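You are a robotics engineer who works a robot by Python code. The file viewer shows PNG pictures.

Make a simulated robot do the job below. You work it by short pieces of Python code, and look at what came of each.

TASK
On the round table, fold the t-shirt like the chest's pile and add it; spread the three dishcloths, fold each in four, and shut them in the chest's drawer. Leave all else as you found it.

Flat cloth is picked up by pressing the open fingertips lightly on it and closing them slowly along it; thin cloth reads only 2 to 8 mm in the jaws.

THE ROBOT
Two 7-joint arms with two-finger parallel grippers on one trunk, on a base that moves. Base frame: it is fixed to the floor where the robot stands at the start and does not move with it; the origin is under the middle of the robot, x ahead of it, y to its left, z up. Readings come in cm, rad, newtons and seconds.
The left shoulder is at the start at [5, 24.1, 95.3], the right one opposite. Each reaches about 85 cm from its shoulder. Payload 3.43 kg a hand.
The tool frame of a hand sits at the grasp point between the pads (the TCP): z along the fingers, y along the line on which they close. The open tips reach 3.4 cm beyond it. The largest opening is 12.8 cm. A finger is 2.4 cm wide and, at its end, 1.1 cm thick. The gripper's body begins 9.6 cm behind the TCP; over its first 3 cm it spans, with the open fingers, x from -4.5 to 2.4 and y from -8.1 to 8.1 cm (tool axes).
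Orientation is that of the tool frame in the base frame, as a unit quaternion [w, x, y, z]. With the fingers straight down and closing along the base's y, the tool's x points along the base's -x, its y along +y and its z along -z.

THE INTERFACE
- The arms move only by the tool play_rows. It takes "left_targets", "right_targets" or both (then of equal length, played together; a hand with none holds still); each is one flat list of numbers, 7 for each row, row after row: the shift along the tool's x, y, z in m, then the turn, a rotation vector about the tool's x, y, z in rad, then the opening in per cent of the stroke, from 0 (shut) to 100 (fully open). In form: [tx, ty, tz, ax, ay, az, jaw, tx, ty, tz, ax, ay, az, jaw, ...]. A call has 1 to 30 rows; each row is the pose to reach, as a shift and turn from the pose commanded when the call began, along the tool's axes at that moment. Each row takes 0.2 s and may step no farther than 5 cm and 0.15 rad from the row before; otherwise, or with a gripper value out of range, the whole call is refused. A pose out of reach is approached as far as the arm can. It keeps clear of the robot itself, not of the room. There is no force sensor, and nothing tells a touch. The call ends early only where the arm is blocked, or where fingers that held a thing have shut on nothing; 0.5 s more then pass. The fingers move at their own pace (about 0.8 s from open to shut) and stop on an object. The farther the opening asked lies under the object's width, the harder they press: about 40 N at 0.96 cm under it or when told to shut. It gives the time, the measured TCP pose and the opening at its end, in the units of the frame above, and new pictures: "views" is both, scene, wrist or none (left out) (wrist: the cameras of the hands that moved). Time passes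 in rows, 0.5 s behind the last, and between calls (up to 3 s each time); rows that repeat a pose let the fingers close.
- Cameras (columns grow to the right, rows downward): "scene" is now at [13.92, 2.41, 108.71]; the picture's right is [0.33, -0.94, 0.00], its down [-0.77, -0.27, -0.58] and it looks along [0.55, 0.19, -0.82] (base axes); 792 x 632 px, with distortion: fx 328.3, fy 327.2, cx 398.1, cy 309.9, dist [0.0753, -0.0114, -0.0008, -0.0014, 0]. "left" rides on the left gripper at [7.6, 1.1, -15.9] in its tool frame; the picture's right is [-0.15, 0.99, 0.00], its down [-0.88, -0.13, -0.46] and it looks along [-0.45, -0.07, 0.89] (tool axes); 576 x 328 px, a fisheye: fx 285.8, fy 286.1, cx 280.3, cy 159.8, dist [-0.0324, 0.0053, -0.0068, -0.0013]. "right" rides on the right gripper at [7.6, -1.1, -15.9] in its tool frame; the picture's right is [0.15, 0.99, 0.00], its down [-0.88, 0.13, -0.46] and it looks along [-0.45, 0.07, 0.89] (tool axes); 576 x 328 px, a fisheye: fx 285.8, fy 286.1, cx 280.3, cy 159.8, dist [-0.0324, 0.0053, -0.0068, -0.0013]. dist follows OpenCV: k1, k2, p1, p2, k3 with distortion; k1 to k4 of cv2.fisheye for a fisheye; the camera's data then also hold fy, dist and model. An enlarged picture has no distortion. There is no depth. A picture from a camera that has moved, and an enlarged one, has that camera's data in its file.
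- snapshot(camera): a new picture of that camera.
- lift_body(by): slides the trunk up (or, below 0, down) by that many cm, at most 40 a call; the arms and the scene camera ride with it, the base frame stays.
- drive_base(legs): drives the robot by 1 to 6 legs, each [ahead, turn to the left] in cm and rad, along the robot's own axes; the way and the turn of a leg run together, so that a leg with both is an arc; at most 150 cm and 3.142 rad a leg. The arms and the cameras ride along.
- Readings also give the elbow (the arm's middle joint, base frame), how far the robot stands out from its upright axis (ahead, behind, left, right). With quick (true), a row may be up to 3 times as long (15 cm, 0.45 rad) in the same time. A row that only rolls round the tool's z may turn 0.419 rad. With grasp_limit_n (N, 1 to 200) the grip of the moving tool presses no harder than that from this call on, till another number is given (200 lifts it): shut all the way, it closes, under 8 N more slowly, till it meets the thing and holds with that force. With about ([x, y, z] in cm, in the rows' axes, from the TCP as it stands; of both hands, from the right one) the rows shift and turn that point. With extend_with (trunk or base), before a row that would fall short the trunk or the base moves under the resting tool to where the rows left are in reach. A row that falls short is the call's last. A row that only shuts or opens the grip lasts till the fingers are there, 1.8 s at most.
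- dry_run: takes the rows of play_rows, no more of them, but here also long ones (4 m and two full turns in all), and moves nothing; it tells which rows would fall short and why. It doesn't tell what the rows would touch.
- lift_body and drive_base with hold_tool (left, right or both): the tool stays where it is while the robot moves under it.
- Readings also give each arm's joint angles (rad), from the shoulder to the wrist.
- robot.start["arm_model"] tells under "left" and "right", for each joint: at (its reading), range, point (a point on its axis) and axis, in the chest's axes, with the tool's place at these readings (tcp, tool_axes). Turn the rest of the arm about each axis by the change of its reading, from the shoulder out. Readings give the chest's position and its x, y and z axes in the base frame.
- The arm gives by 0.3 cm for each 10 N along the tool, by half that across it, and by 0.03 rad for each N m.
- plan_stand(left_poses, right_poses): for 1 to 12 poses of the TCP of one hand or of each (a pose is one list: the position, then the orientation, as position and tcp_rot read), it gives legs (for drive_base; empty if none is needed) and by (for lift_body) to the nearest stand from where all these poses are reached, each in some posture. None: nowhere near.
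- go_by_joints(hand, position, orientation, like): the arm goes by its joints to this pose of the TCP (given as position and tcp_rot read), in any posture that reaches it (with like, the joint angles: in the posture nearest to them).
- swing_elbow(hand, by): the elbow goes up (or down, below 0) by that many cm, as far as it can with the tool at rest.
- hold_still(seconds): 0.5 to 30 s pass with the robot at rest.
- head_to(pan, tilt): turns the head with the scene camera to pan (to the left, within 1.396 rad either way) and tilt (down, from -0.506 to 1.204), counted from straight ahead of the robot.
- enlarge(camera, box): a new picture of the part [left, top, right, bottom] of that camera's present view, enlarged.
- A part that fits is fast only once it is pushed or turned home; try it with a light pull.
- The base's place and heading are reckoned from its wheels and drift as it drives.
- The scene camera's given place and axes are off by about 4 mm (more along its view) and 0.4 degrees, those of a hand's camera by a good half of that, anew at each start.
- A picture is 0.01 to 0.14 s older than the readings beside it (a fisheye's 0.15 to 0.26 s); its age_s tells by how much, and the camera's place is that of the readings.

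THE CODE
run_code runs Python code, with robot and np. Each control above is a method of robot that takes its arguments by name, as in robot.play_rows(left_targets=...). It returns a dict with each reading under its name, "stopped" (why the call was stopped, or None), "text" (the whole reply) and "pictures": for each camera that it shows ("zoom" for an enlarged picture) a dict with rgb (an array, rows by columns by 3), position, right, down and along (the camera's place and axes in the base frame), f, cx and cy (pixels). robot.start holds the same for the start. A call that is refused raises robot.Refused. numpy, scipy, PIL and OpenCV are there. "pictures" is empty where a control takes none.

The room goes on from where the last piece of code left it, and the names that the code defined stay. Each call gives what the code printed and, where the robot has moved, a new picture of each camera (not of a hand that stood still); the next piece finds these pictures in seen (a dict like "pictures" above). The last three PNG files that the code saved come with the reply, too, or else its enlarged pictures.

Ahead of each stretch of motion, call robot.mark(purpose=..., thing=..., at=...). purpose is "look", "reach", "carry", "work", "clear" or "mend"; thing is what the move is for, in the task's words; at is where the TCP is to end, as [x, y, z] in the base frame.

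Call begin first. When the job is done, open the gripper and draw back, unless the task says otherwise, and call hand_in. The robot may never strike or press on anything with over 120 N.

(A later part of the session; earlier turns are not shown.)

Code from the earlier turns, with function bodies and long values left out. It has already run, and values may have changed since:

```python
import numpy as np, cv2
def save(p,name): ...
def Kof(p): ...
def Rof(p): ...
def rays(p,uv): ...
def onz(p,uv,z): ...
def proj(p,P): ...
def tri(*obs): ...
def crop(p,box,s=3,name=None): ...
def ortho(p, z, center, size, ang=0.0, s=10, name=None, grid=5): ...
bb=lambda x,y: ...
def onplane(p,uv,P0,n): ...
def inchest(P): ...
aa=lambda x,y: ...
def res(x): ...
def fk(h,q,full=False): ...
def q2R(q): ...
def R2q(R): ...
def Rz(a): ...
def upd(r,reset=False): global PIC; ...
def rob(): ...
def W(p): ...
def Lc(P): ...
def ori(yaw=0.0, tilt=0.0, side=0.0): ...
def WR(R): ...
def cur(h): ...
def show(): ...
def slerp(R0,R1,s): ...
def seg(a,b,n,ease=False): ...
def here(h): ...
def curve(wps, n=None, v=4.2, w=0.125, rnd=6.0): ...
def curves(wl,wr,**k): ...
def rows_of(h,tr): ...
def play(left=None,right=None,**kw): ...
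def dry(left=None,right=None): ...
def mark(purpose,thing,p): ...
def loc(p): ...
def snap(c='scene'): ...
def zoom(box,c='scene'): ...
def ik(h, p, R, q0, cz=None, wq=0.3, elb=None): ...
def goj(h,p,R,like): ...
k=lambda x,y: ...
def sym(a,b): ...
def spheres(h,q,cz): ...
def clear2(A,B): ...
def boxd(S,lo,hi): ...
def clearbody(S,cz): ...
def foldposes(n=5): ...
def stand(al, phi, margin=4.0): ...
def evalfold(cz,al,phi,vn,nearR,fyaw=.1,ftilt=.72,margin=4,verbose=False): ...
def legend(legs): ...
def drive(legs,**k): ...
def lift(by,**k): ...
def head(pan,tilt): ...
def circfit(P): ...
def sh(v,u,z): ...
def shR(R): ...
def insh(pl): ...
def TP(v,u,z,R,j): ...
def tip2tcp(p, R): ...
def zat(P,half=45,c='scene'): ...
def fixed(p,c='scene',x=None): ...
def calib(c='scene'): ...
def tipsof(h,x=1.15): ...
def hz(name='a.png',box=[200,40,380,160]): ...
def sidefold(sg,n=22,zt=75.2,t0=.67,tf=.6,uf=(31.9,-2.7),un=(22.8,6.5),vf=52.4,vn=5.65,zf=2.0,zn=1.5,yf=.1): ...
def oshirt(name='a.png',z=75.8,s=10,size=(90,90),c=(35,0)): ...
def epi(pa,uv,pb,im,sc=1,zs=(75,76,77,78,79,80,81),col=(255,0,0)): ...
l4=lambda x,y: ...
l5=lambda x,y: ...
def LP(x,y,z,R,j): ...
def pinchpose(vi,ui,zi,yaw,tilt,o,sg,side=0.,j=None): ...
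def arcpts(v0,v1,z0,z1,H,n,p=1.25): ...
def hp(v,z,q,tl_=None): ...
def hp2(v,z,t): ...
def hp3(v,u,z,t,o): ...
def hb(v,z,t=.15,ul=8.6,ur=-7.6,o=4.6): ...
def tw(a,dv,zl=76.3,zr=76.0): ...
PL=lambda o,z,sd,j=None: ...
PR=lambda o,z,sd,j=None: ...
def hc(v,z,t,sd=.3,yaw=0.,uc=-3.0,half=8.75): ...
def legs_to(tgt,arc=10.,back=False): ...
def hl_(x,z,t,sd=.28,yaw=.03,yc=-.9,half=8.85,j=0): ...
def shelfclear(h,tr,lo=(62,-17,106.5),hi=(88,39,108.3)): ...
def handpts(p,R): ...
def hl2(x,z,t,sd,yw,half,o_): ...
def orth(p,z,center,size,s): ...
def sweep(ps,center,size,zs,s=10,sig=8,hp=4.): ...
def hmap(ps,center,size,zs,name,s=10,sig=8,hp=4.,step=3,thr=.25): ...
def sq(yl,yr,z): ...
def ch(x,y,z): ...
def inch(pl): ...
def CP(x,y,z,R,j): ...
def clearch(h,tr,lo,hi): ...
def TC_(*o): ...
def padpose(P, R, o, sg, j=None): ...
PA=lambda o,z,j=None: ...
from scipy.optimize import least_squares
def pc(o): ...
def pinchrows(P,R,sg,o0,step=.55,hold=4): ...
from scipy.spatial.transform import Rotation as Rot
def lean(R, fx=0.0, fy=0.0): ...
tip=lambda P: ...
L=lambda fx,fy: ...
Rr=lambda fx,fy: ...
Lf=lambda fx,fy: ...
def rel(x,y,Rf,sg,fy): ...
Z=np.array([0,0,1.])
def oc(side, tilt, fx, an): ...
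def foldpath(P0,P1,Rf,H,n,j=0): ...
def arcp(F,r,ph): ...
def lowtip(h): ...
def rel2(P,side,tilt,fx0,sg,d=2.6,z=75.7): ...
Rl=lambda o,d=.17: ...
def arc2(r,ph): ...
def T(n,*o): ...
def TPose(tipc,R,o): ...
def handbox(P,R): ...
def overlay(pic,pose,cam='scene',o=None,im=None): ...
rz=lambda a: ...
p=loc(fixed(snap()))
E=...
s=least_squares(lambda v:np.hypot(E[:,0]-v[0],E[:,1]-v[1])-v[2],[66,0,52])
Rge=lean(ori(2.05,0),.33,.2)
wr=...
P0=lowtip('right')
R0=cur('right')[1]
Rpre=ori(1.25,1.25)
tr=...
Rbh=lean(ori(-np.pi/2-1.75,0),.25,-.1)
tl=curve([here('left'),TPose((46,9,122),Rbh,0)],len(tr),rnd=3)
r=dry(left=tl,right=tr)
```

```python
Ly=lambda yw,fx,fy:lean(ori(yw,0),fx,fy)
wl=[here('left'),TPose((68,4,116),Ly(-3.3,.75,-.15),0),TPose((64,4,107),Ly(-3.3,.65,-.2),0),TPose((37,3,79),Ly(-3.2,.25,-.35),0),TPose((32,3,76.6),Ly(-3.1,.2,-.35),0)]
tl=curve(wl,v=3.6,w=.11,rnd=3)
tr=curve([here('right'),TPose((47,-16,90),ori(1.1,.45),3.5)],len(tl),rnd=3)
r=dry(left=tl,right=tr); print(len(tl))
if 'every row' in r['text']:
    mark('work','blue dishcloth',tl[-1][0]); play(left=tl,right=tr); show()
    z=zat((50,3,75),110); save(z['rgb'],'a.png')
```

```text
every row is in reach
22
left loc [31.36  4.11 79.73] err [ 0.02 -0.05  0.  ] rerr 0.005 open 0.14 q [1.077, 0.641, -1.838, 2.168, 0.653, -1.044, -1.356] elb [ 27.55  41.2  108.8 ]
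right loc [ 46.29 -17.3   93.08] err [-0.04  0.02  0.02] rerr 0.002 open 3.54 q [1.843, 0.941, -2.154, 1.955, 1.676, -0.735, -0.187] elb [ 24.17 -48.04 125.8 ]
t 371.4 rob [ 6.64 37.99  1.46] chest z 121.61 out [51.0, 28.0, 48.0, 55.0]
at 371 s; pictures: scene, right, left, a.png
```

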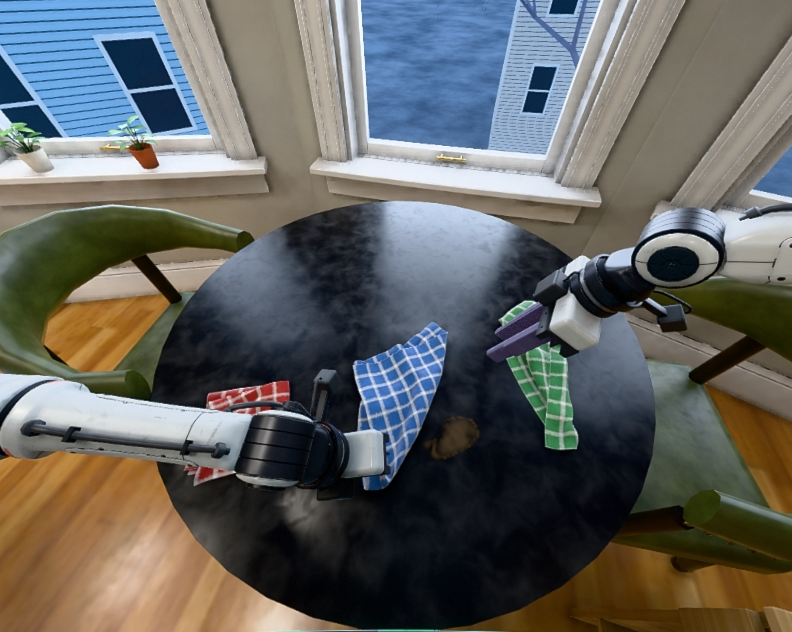

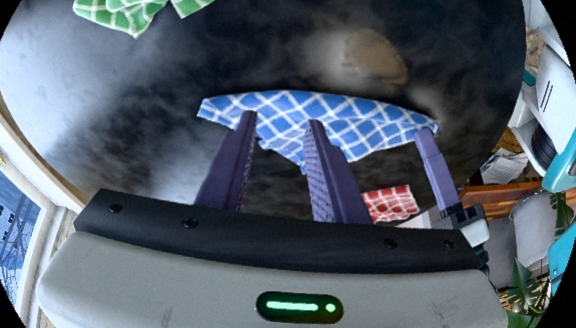

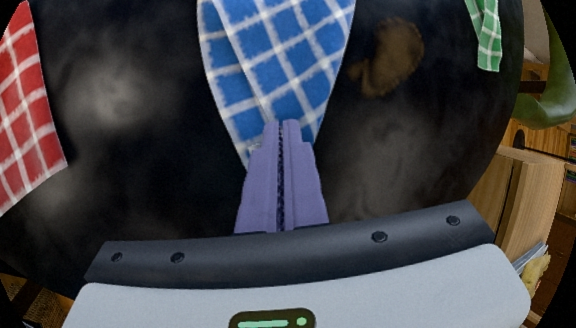

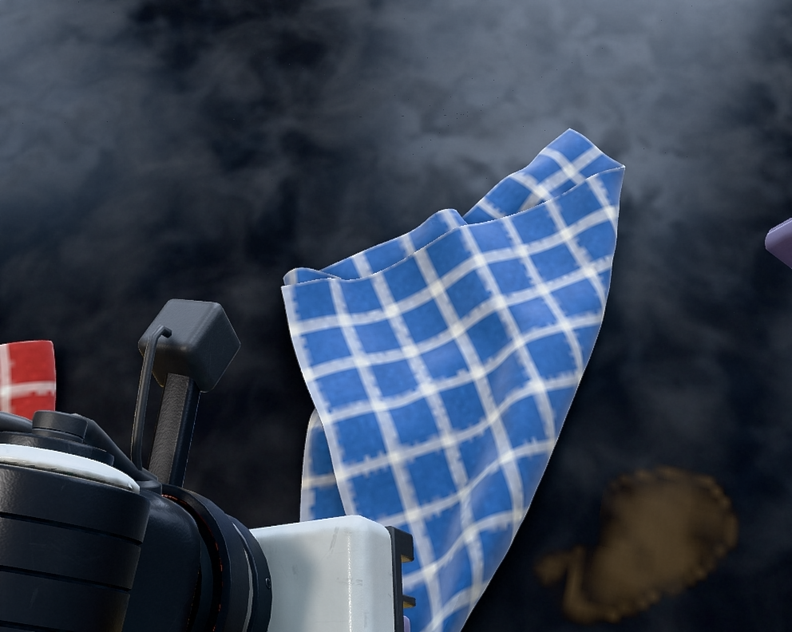

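```python
zx=zoom([335,340,395,395]); save(zx['rgb'],'a.png'); zl=zoom([190,0,370,180],'left'); zr=zoom([270,130,340,200],'right'); zr2=zoom([385,95,455,165],'right')
save(np.hstack([zl['rgb'],zr2['rgb']]),'b.png'); save(zr['rgb'],'c.png')
```

```text
at 371 s; pictures: a.png, b.png, c.png
```

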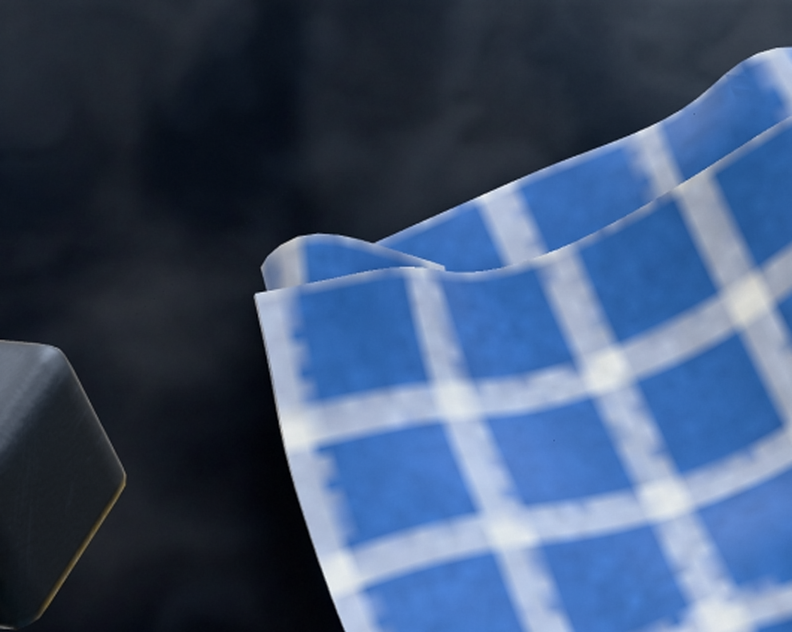

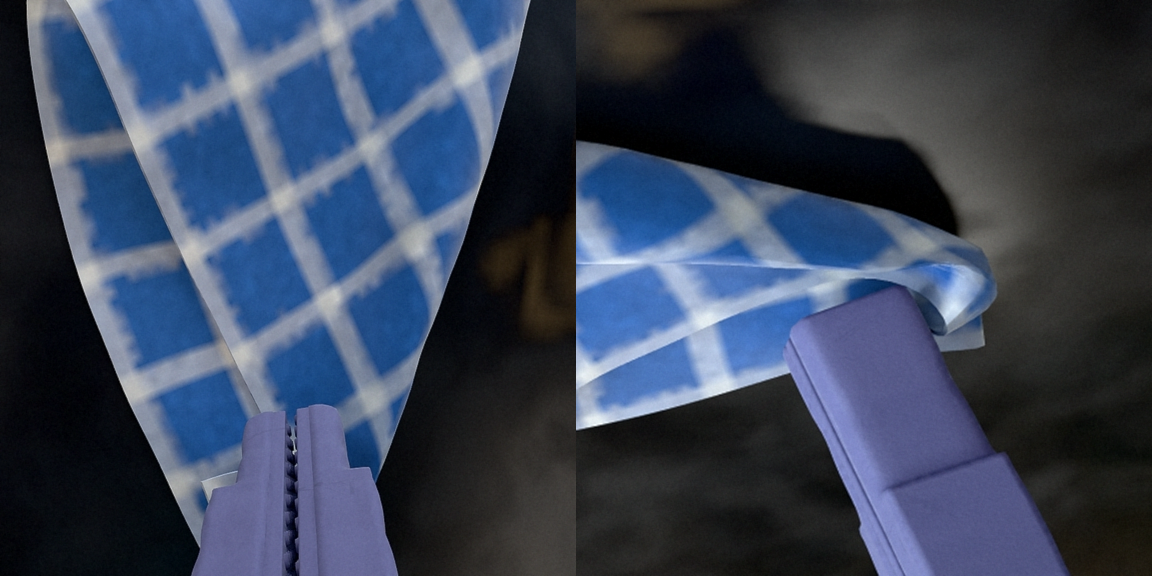

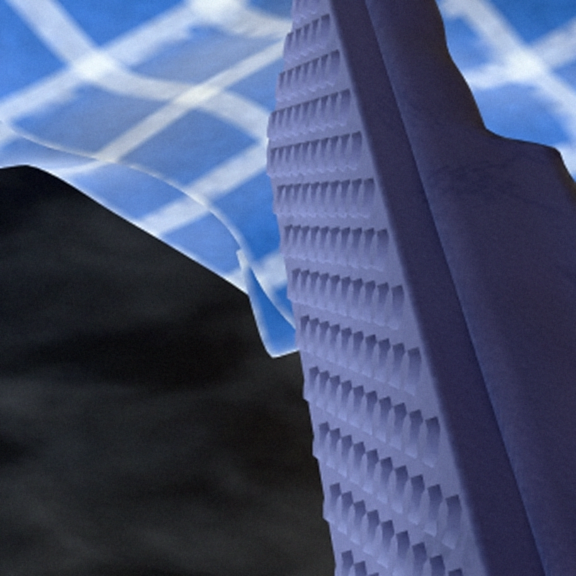

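```python
SX=loc(fixed(zx)); RX=loc(fixed(zr,'right'))
T('ear tip',(SX,(443,268)),(RX,(239,252)))
T('ear top',(SX,(300,237)),(RX,(272,356)))
T('far edge l3',(SX,(692,181)),(RX,(106,161)))
T('far edge l2',(SX,(556,254)),(RX,(200,201)))
T('low far l1',(SX,(498,190)),(RX,(232,279)))
T('low far l2',(SX,(647,128)),(RX,(145,229)))
for z_ in (75.2,76,76.5,77): print(onz(SX,(255,294),z_), np.ravel(proj(RX,onz(SX,(255,294),z_))))
zd=zoom([405,310,465,365]); save(zd['rgb'],'a.png'); zr3=zoom([185,75,275,165],'right'); save(zr3['rgb'],'b.png')
z=zat((48,2,75),110); o=ortho(loc(fixed(z)),75.6,(48,2),(30,40),0,22,'c.png',2)
```

```text
ear tip [52.56  6.43 75.11] [0.06, 0.06]
ear top [52.5   8.96 76.23] [0.07, 0.07]
far edge l3 [54.05  1.86 75.83] [0.05, 0.05]
far edge l2 [52.82  4.35 75.22] [0.06, 0.06]
low far l1 [52.62  5.27 76.99] [0.43, 0.43]
low far l2 [53.66  2.59 77.46] [0.44, 0.44]
[52.    9.84 75.2 ] [301.88 339.42]
[51.51  9.72 76.  ] [320.86 361.91]
[51.2   9.64 76.5 ] [333.01 376.3 ]
[50.9   9.56 77.  ] [345.39 390.97]
at 371 s; pictures: a.png, b.png, c.png
```

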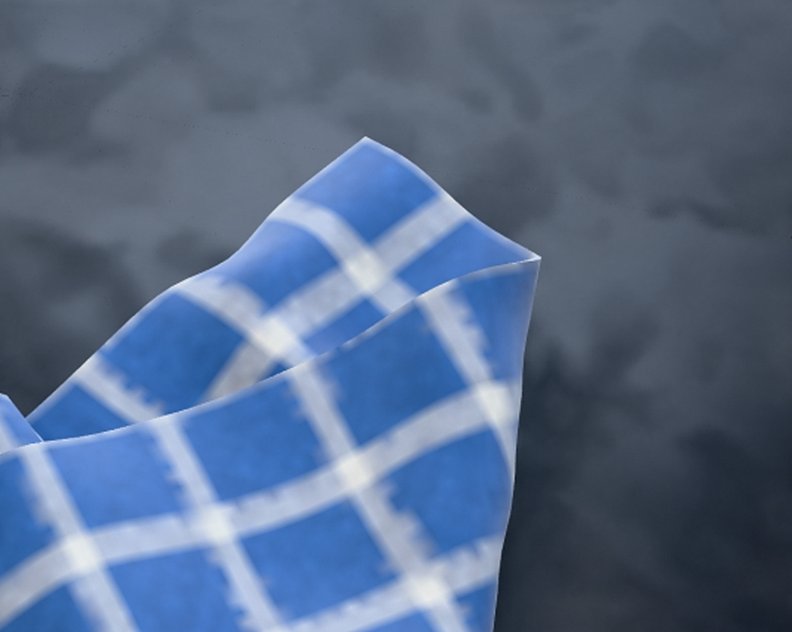

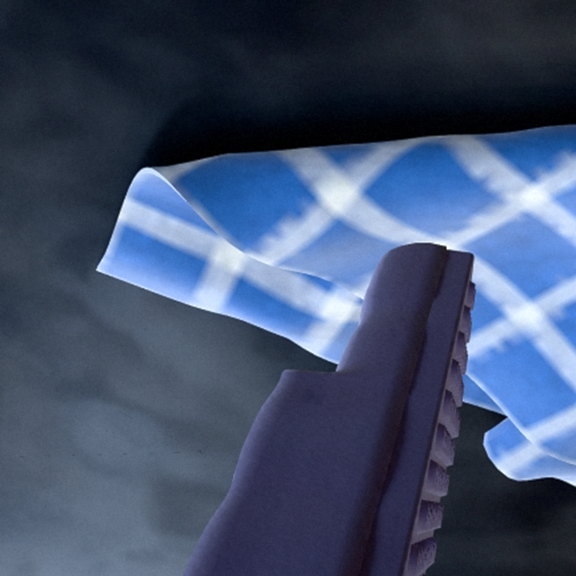

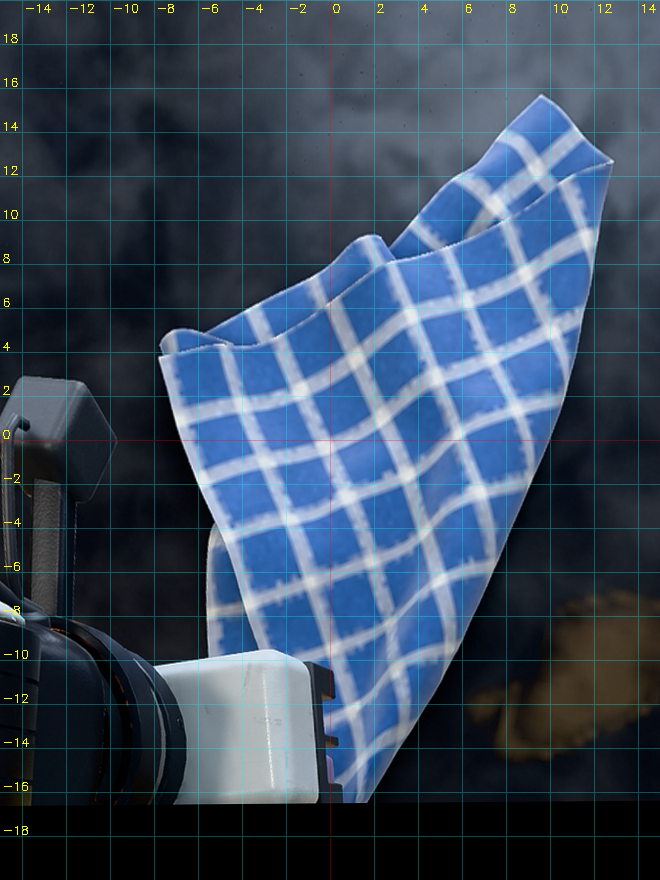

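```python
yX=np.pi+.3; nX=np.array([.296,-.955,0])
def RX_(lam): return lean(ori(yX,0),-lam*nX[0],-lam*nX[1])
print(RX_(.2).round(2))
PX=np.array([50.1,6.6,75.25])
def xp(o,lam,dz=0,j=None): return padpose(PX+Z*(dz+.8*np.sin(lam)),RX_(lam),o,1,j)
t=curve([here('right'),(xp(3.8,.25,9)[0]+[0,-9,0],lean(ori(2.3,0),0,.3),pc(3.8)),xp(3.8,.2,5),xp(3.8,.2,2)],v=3.2,w=.145,rnd=2.5)+[xp(3.8,.2,.7),xp(3.8,.2,0)]
r=dry(right=t); print(len(t))
if 'every row' in r['text']:
    mark('reach','blue dishcloth second corner',t[-1][0]); play(right=t); show()
    zr=zoom([205,50,365,190],'right'); save(zr['rgb'],'a.png'); zx=zoom([325,335,405,399]); save(zx['rgb'],'b.png')
```

```text
[[ 0.96  0.29 -0.06]
 [ 0.3  -0.94  0.19]
 [-0.   -0.2  -0.98]]
every row is in reach
20
left loc [31.37  4.12 79.75] err [ 0.03 -0.04  0.02] rerr 0.006 open 0.14 q [1.072, 0.646, -1.836, 2.169, 0.646, -1.038, -1.349] elb [ 27.43  41.39 108.8 ]
right loc [49.73  7.75 79.24] err [-0.01  0.01  0.12] rerr 0.003 open 3.84 q [1.332, -0.093, -1.906, 0.878, 1.756, -1.054, -2.506] elb [ 34.69 -19.18 113.7 ]
t 375.8 rob [ 6.64 37.99  1.46] chest z 121.64 out [60.0, 28.0, 48.0, 30.0]
at 376 s; pictures: scene, right, a.png, b.png
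```

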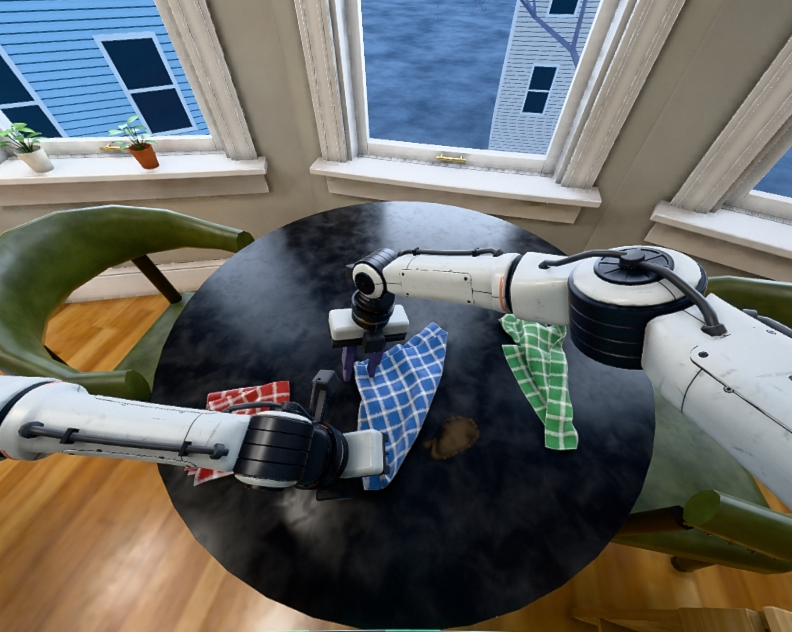

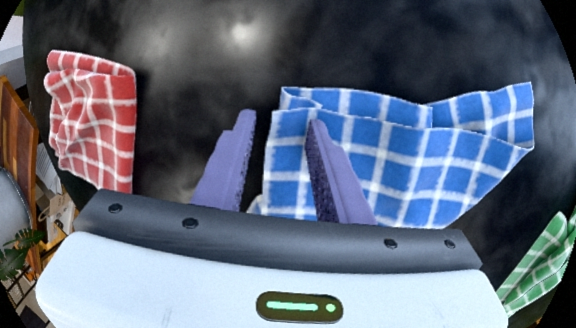

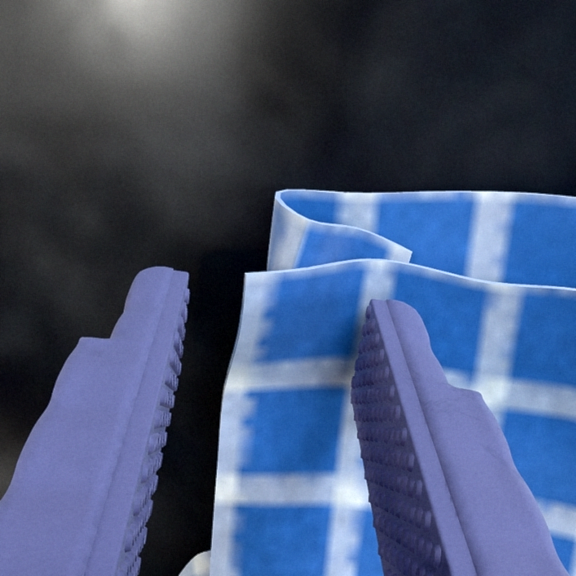

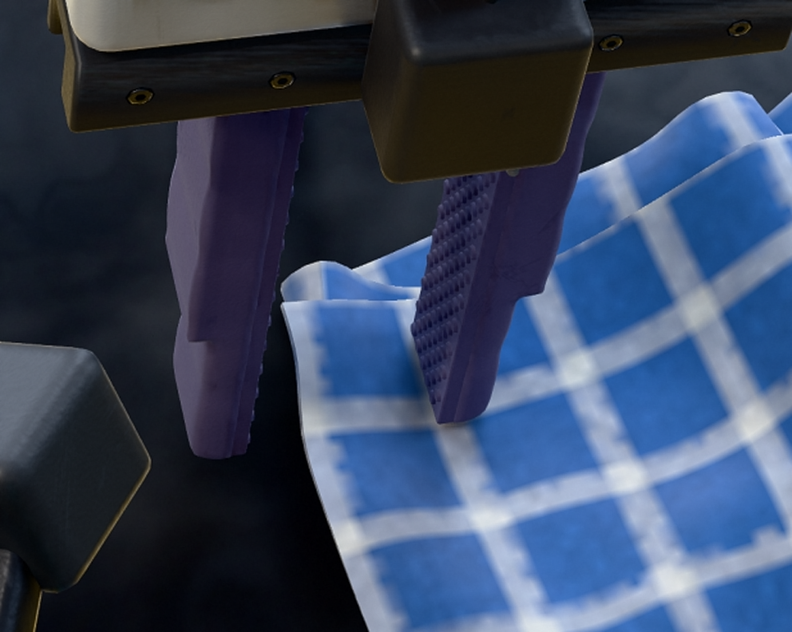

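```python
SX=loc(fixed(zx)); RX=loc(fixed(zr,'right'))
for n,a,b in (('X',(281,303),(245,273)),('l1',(303,428),(226,385)),('l2',(340,548),(215,490)),('roll end',(283,283),(279,191)),('roll top',(320,262),(300,213))):
    P=T(n,(SX,a),(RX,b)); print('   out',round(-(P-PX)@nX,2))
P,R=cur('right'); print([ (P+R@np.array([0,s*1.92,3.4])).round(2) for s in (-1,1)])
T('outer tip',(SX,(247,455)),(RX,(188,272)))
```

```text
X [50.92  9.43 77.  ] [0.01, 0.01]
   out 2.46
l1 [48.29  8.78 76.52] [0.02, 0.02]
   out 2.62
l2 [45.7   7.88 76.38] [0.07, 0.07]
   out 2.52
roll end [52.31  9.66 75.52] [0.01, 0.01]
   out 2.27
roll top [52.34  8.92 76.31] [0.12, 0.12]
   out 1.55
[array([48.99, 10.18, 76.17]), array([50.1 ,  6.58, 75.41])]
outer tip [49.16 10.61 73.83] [0.33, 0.33]
at 376 s; pictures: none, as the robot has not moved
```

```python
t=[]
for o,dz in ((3.3,0),(2.8,0),(2.3,0),(1.8,0.05),(1.35,.2)):
    lam=min(np.arcsin(1.03/(o+.8)),.39); t.append(xp(o,lam,dz))
t+=[xp(.8,.39,.4,0),xp(.3,.39,.55,0),xp(.2,.39,.6,0),xp(.2,.39,.6,0)]
print([ (P+R@np.array([0,-j/100*6.4,3.4]))[2].round(2) for P,R,j in t])
mark('reach','blue dishcloth second corner',t[-1][0]); play(right=t); show()
zr=zoom([205,50,365,190],'right'); save(zr['rgb'],'a.png'); zx=zoom([325,335,405,399]); save(zx['rgb'],'b.png')
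```

```text
[np.float64(76.28), np.float64(76.28), np.float64(76.28), np.float64(76.29), np.float64(76.27), np.float64(76.11), np.float64(76.16), np.float64(76.19), np.float64(76.19)]
left loc [31.37  4.13 79.74] err [ 0.04 -0.03  0.01] rerr 0.006 open 0.14 q [1.072, 0.646, -1.836, 2.171, 0.648, -1.04, -1.349] elb [ 27.43  41.39 108.7 ]
right loc [50.5   5.45 79.39] err [ 0.04 -0.    0.05] rerr 0.003 open 0.35 q [1.29, 0.063, -1.822, 0.93, 1.874, -0.993, -2.698] elb [ 34.73 -24.   112.5 ]
t 377.6 rob [ 6.64 37.99  1.46] chest z 121.57 out [62.0, 28.0, 48.0, 31.0]
at 378 s; pictures: scene, right, a.png, b.png
```

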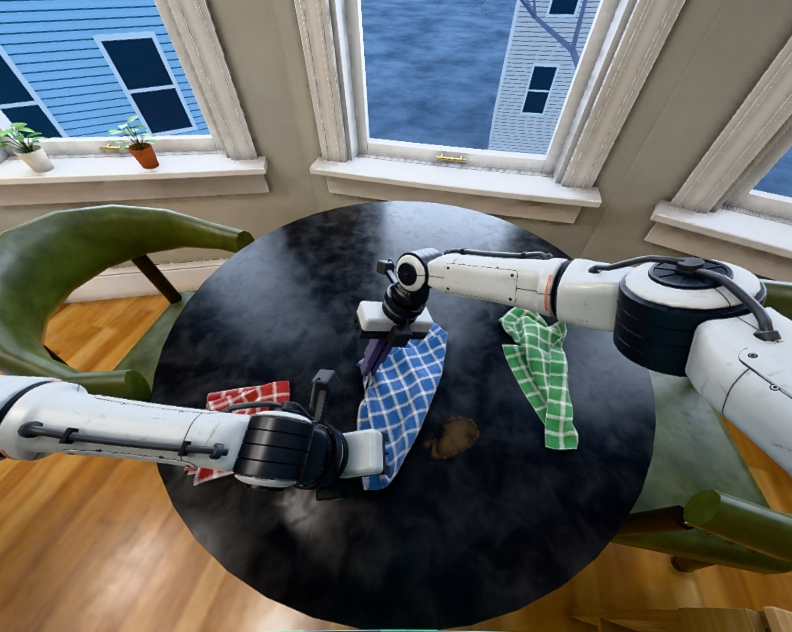

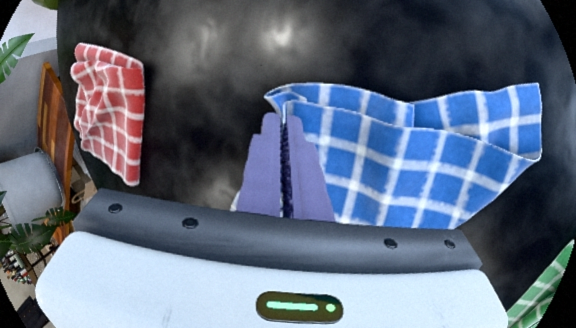

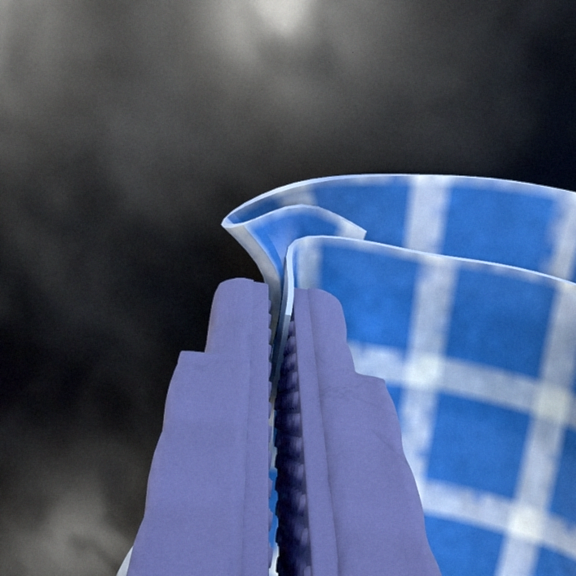

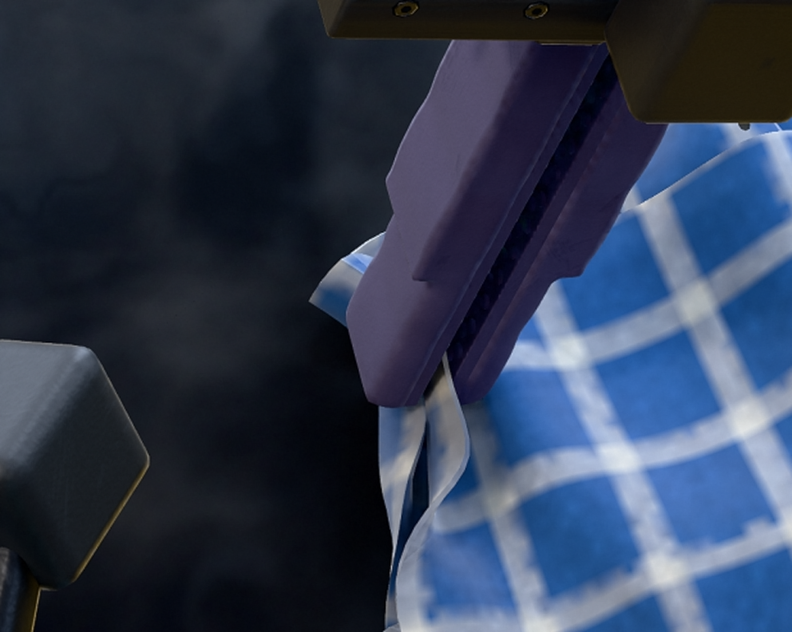

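```python
t=[xp(1.4,.36,.55),xp(1.8,.3,.75),xp(1.8,.27,1.0)]
print([ (P+R@np.array([0,-j/100*6.4,3.4]))[2].round(2) for P,R,j in t])
mark('mend','blue dishcloth second corner',t[-1][0]); play(right=t); show()
zr=zoom([235,70,335,160],'right'); save(zr['rgb'],'a.png'); zx=zoom([335,340,395,390]); save(zx['rgb'],'b.png')
```

```text
[np.float64(76.58), np.float64(76.77), np.float64(76.94)]
left loc [31.38  4.12 79.74] err [ 0.04 -0.04  0.01] rerr 0.006 open 0.14 q [1.072, 0.646, -1.836, 2.171, 0.648, -1.04, -1.349] elb [ 27.43  41.39 108.7 ]
right loc [50.1   6.55 80.06] err [-0.01 -0.01  0.08] rerr 0.004 open 1.84 q [1.342, -0.016, -1.88, 0.934, 1.806, -1.031, -2.56] elb [ 34.96 -21.56 113.9 ]
t 378.8 rob [ 6.64 37.99  1.46] chest z 121.58 out [61.0, 28.0, 48.0, 30.0]
at 379 s; pictures: scene, right, a.png, b.png
```

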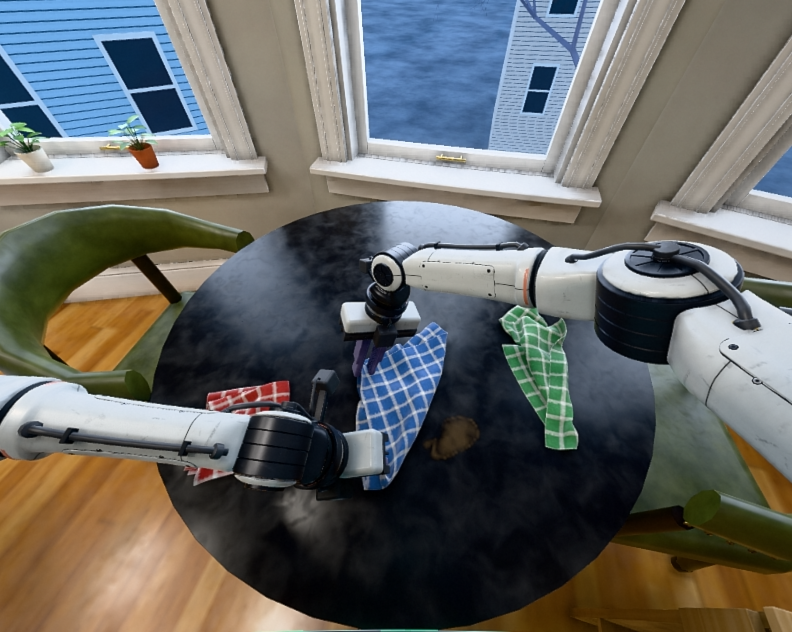

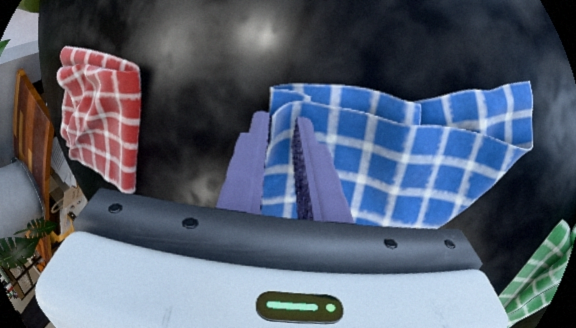

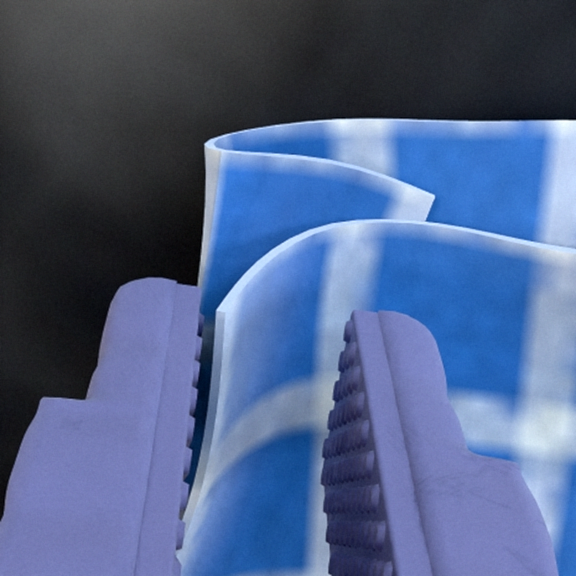

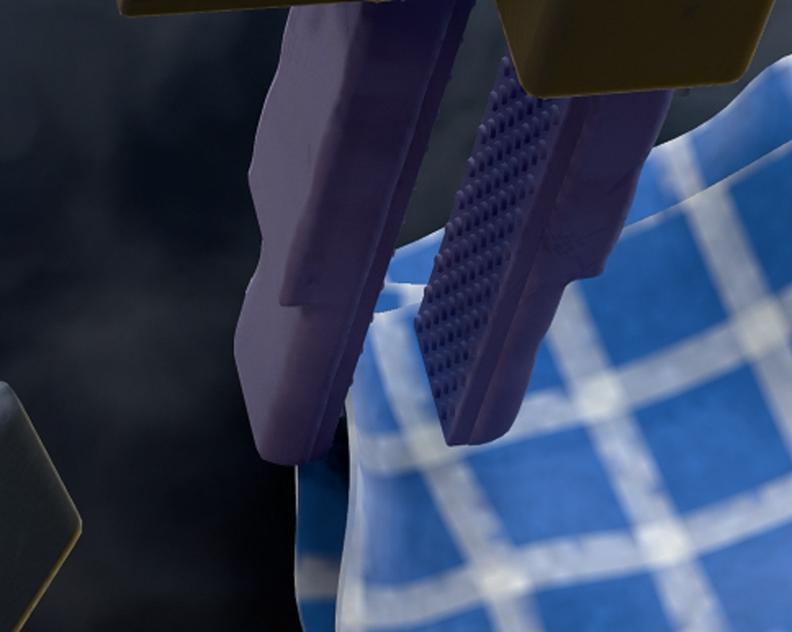

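```python
t=[xp(1.75,.25,.62),xp(1.3,.25,.68)]+[xp(.8,.25,.75,0),xp(.3,.25,.8,0),xp(.2,.25,.8,0),xp(.2,.25,.8,0)]
print([ (P+R@np.array([0,-j/100*6.4,3.4]))[2].round(2) for P,R,j in t])
mark('reach','blue dishcloth second corner',t[-1][0]); play(right=t); show()
zr=zoom([235,70,335,160],'right'); save(zr['rgb'],'a.png'); zx=zoom([335,340,395,390]); save(zx['rgb'],'b.png')
```

```text
[np.float64(76.5), np.float64(76.45), np.float64(76.3), np.float64(76.29), np.float64(76.27), np.float64(76.27)]
left loc [31.36  4.13 79.74] err [ 0.03 -0.03  0.01] rerr 0.006 open 0.14 q [1.072, 0.646, -1.836, 2.171, 0.648, -1.04, -1.349] elb [ 27.43  41.39 108.7 ]
right loc [50.32  5.92 79.6 ] err [0.   0.03 0.03] rerr 0.005 open 0.16 q [1.337, -0.01, -1.887, 0.934, 1.791, -1.03, -2.56] elb [ 34.98 -21.76 113.8 ]
t 380.7 rob [ 6.64 37.99  1.46] chest z 121.58 out [61.0, 28.0, 48.0, 30.0]
at 381 s; pictures: scene, right, a.png, b.png
```

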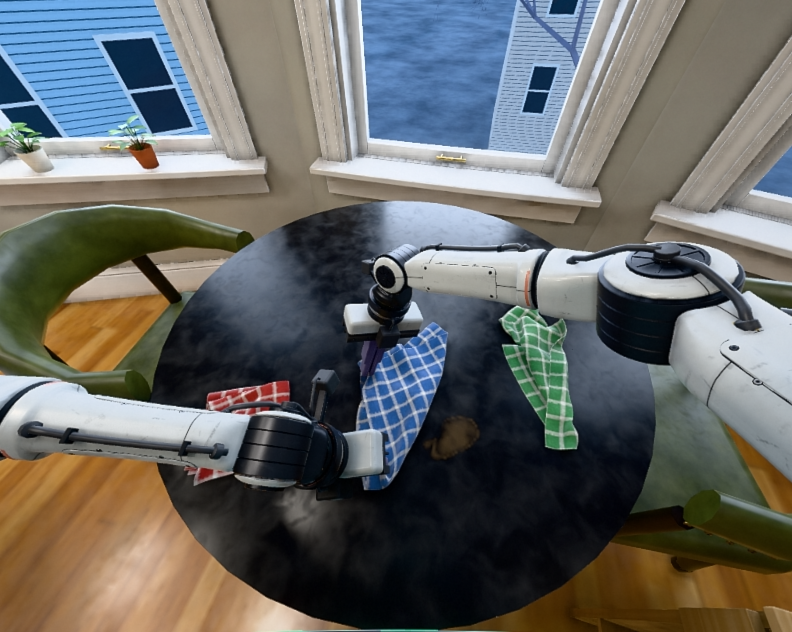

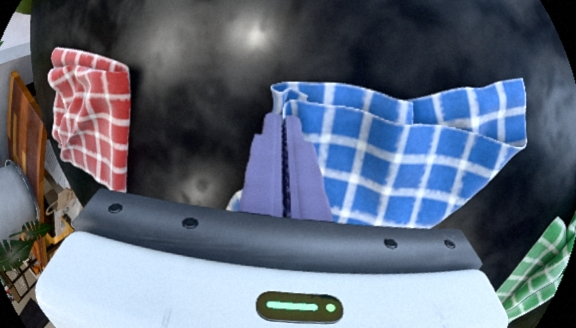

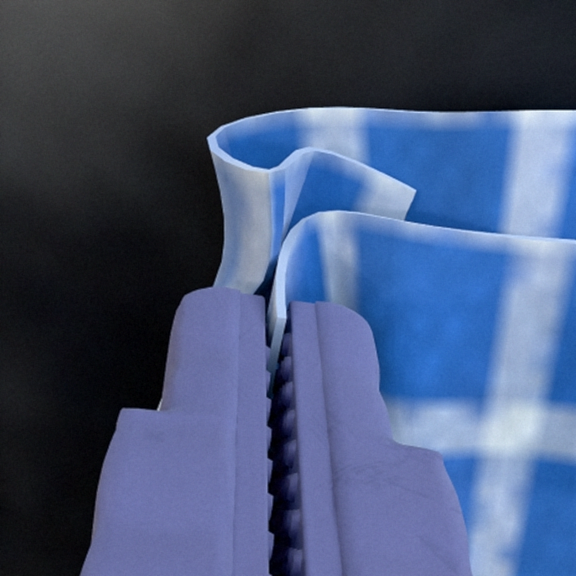

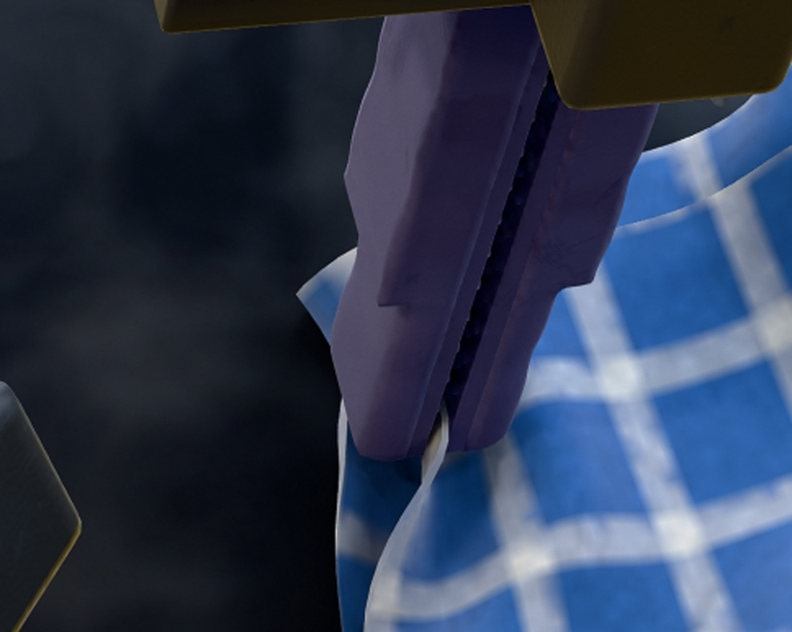

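```python
wl=[here('left'),TPose((35,6,86),Ly(-2.7,.15,-.3),0),TPose((46,11,98),Ly(-2.0,.25,-.2),0),TPose((58,12,106),Ly(-np.pi/2,.4,-.1),0)]
wr=[here('right'),TPose((53,1,86),Ly(2.9,.1,.25),0),TPose((57,-6,98),Ly(2.05,.3,.2),0),TPose((58,-10.5,106),Ly(np.pi/2,.4,.1),0)]
def curves2(wl,wr,n,rnd=3):
    # same timing for both hands: equal share per waypoint leg
    def one(w):
        D=[w[0]]
        for a,b in zip(w[:-1],w[1:]): D+=seg(a,b,10)
        return curve(D,n,v=1e4,w=1e4,rnd=rnd)
    return one(wl),one(wr)
tl,tr=curves2(wl,wr,18)
print([round(float(np.linalg.norm(tip(a)-tip(b))),1) for a,b in zip(tl,tr)])
def hpts(P,R):
    g=[(x,y,z) for x in(-5.3,-1.5,2.4) for y in np.linspace(-8.9,8.9,7) for z in(-9.6,-12,-14)]+[(x,y,z) for x in (6,10.5) for y in(-3.5,3.5) for z in(-14,-17,-20)]+[(0,0,z) for z in (3.4,0,-4,-8)]+[(x,y,z) for x in(-4,4) for y in(-4,4) for z in(-18,-24)]
    return P+np.array(g)@R.T
def hclear(tl,tr): return [round(float(np.linalg.norm(hpts(a[0],a[1])[:,None]-hpts(b[0],b[1])[None],axis=2).min()),1) for a,b in zip(tl,tr)]
print(hclear(tl,tr))
def steps(h,t):
    t=[here(h)]+t; return round(max(np.linalg.norm(b[0]-a[0]) for a,b in zip(t,t[1:])),2),round(max(Rot.from_matrix(a[1].T@b[1]).magnitude() for a,b in zip(t,t[1:])),3)
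print(steps('left',tl),steps('right',tr)); r=dry(left=tl,right=tr)
```

```text
[18.4, 18.2, 18.1, 18.0, 18.0, 17.9, 17.9, 17.8, 18.0, 18.4, 19.0, 19.5, 20.0, 20.5, 21.2, 21.8, 22.3, 22.5]
[5.4, 5.0, 4.5, 4.5, 5.3, 6.8, 7.7, 7.5, 8.2, 8.3, 8.4, 9.1, 9.9, 11.1, 12.5, 13.7, 14.3, 14.1]
(np.float64(3.44), 0.14) (np.float64(2.92), 0.171)
every row is in reach
at 381 s; pictures: scene
```

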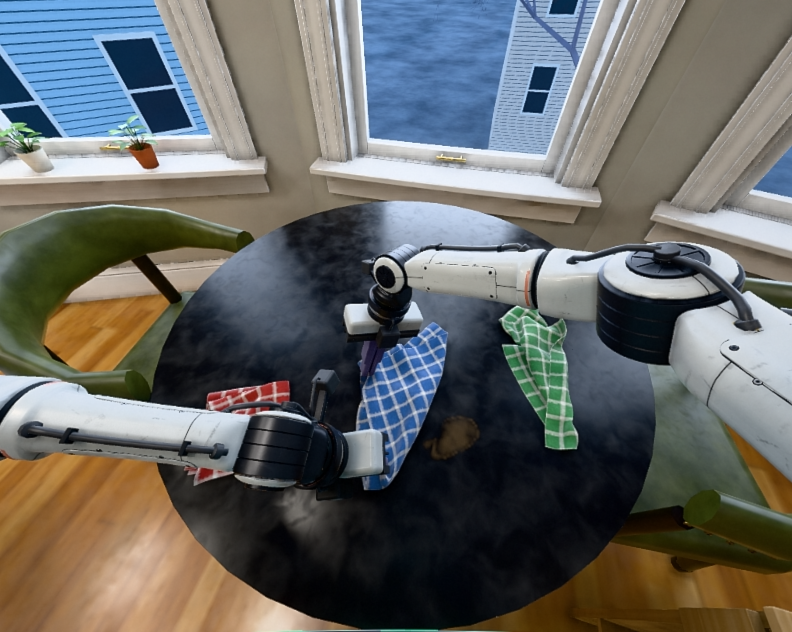

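```python
tl,tr=curves2(wl,wr,22); print(steps('left',tl),steps('right',tr))
mark('work','blue dishcloth',tl[-1][0]); play(left=tl,right=tr); show()
z=zat((58,1,92),120); save(z['rgb'],'a.png'); hz('b.png',[190,10,390,210])
```

```text
(np.float64(2.82), 0.114) (np.float64(2.39), 0.141)
left loc [ 56.68  12.32 109.2 ] err [ 0.01 -0.01  0.08] rerr 0.004 open 0.14 q [1.609, 0.567, -1.332, 1.639, 1.319, -1.543, -0.529] elb [ 32.09  39.3  123.1 ]
right loc [ 56.67 -10.82 109.07] err [-0.01  0.01 -0.05] rerr 0.007 open 0.16 q [2.072, 0.499, -1.969, 1.625, 1.693, -1.134, -0.478] elb [ 29.99 -37.22 134.4 ]
t 385.3 rob [ 6.64 37.99  1.46] chest z 121.58 out [59.0, 28.0, 46.0, 44.0]
at 386 s; pictures: scene, right, left, a.png, b.png
```

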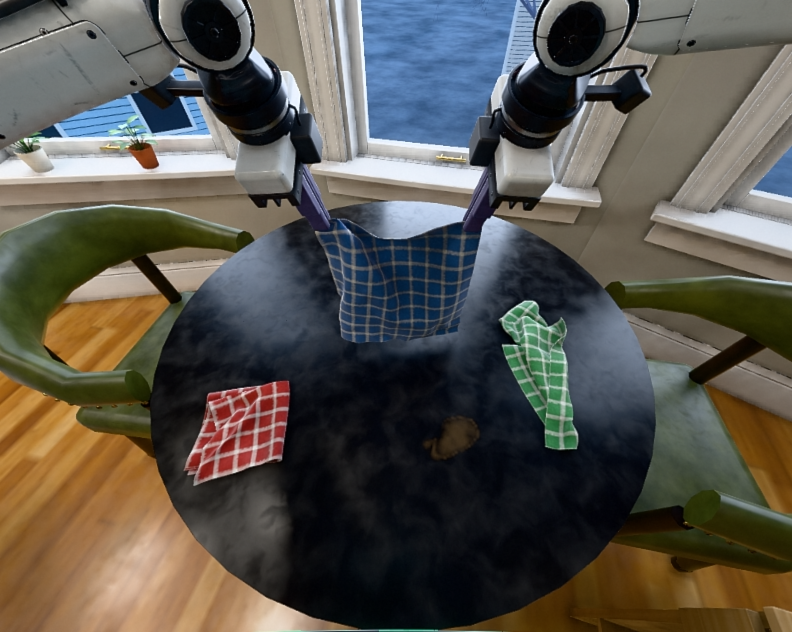

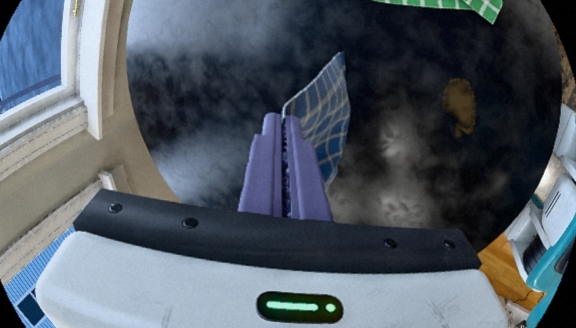

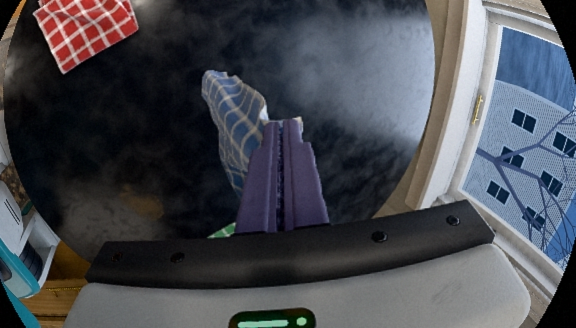

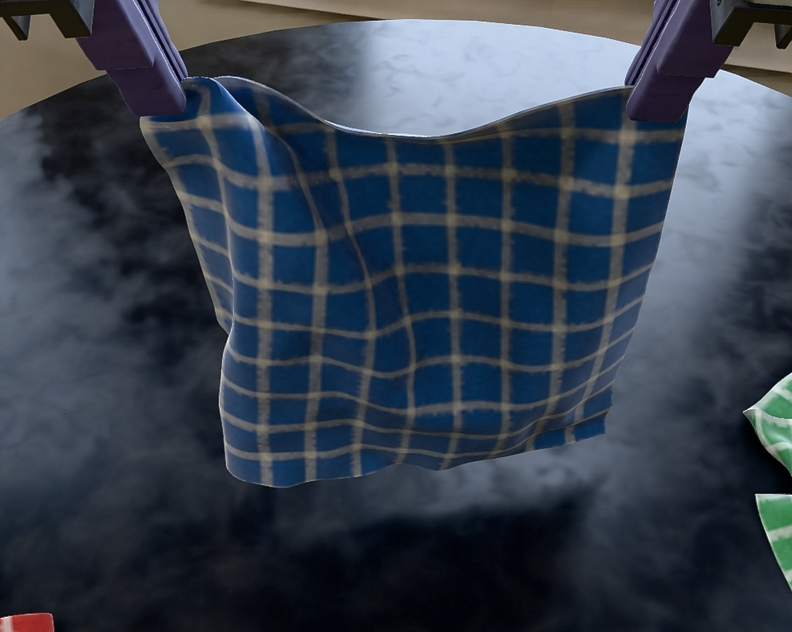

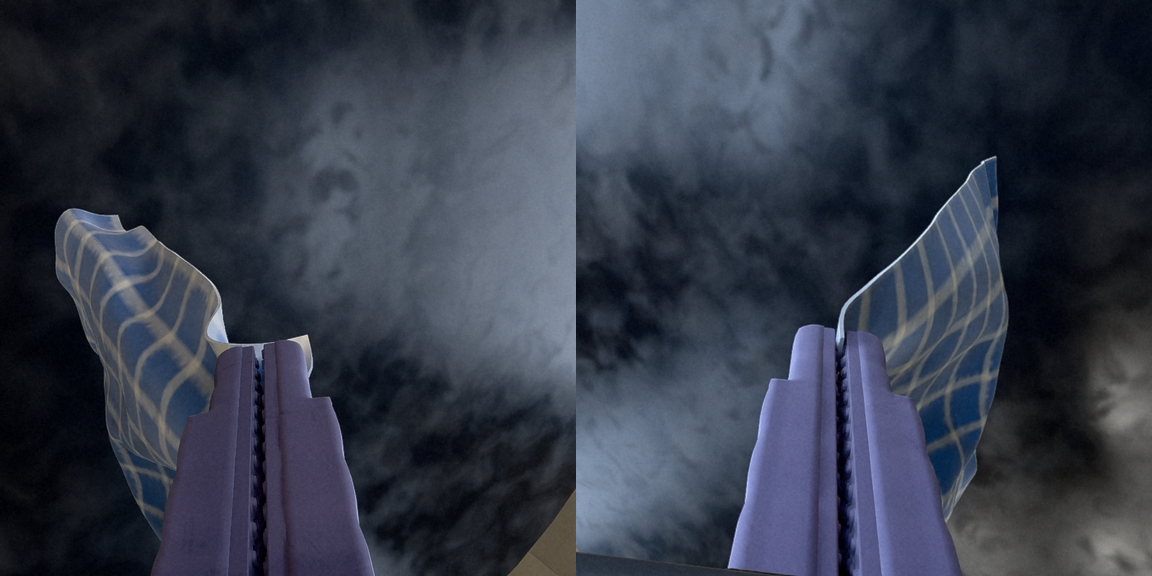

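```python
Lf=lambda fx,fy:lean(ori(-np.pi/2,0),fx,fy); Rr=lambda fx,fy:lean(ori(np.pi/2,0),fx,fy)
wl=[here('left'),TPose((65,13.2,104.8),Lf(.5,-.1),0),TPose((58,13.3,100.5),Lf(.45,-.1),0),TPose((32.5,13.3,77.0),Lf(.28,-.1),0),TPose((29.3,13.3,75.75),Lf(.25,-.1),0)]
wr=[here('right'),TPose((65,-11.9,104.8),Rr(.5,.1),0),TPose((58,-12,100.5),Rr(.45,.1),0),TPose((32.5,-12,77.0),Rr(.28,.1),0),TPose((29.3,-12,75.75),Rr(.25,.1),0)]
tl,tr=curves(wl,wr,v=2.8,w=.1,rnd=2.5); print(len(tl))
r=dry(left=tl,right=tr)
if 'every row' in r['text']:
    mark('work','blue dishcloth',tl[-1][0]); play(left=tl,right=tr); show()
    z=zat((43,1,75),120); q=loc(fixed(z)); o=ortho(q,75.2,(43,1),(44,40),0,20,'a.png',5); hz('b.png',[130,20,430,240])
```

```text
20
every row is in reach
left loc [28.51 13.64 79.07] err [ 0.05 -0.    0.04] rerr 0.006 open 0.14 q [0.93, 0.815, -1.78, 2.328, 0.518, -1.34, 0.105] elb [ 22.83  45.5  107.7 ]
right loc [ 28.46 -12.25  78.98] err [-0.    0.08 -0.05] rerr 0.002 open 0.16 q [1.326, 0.632, -2.204, 2.316, 0.56, -1.187, 0.438] elb [ 29.91 -40.95 114.2 ]
t 392.7 rob [ 6.64 37.99  1.46] chest z 121.58 out [37.0, 28.0, 52.0, 48.0]
at 393 s; pictures: scene, right, left, a.png, b.png
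```

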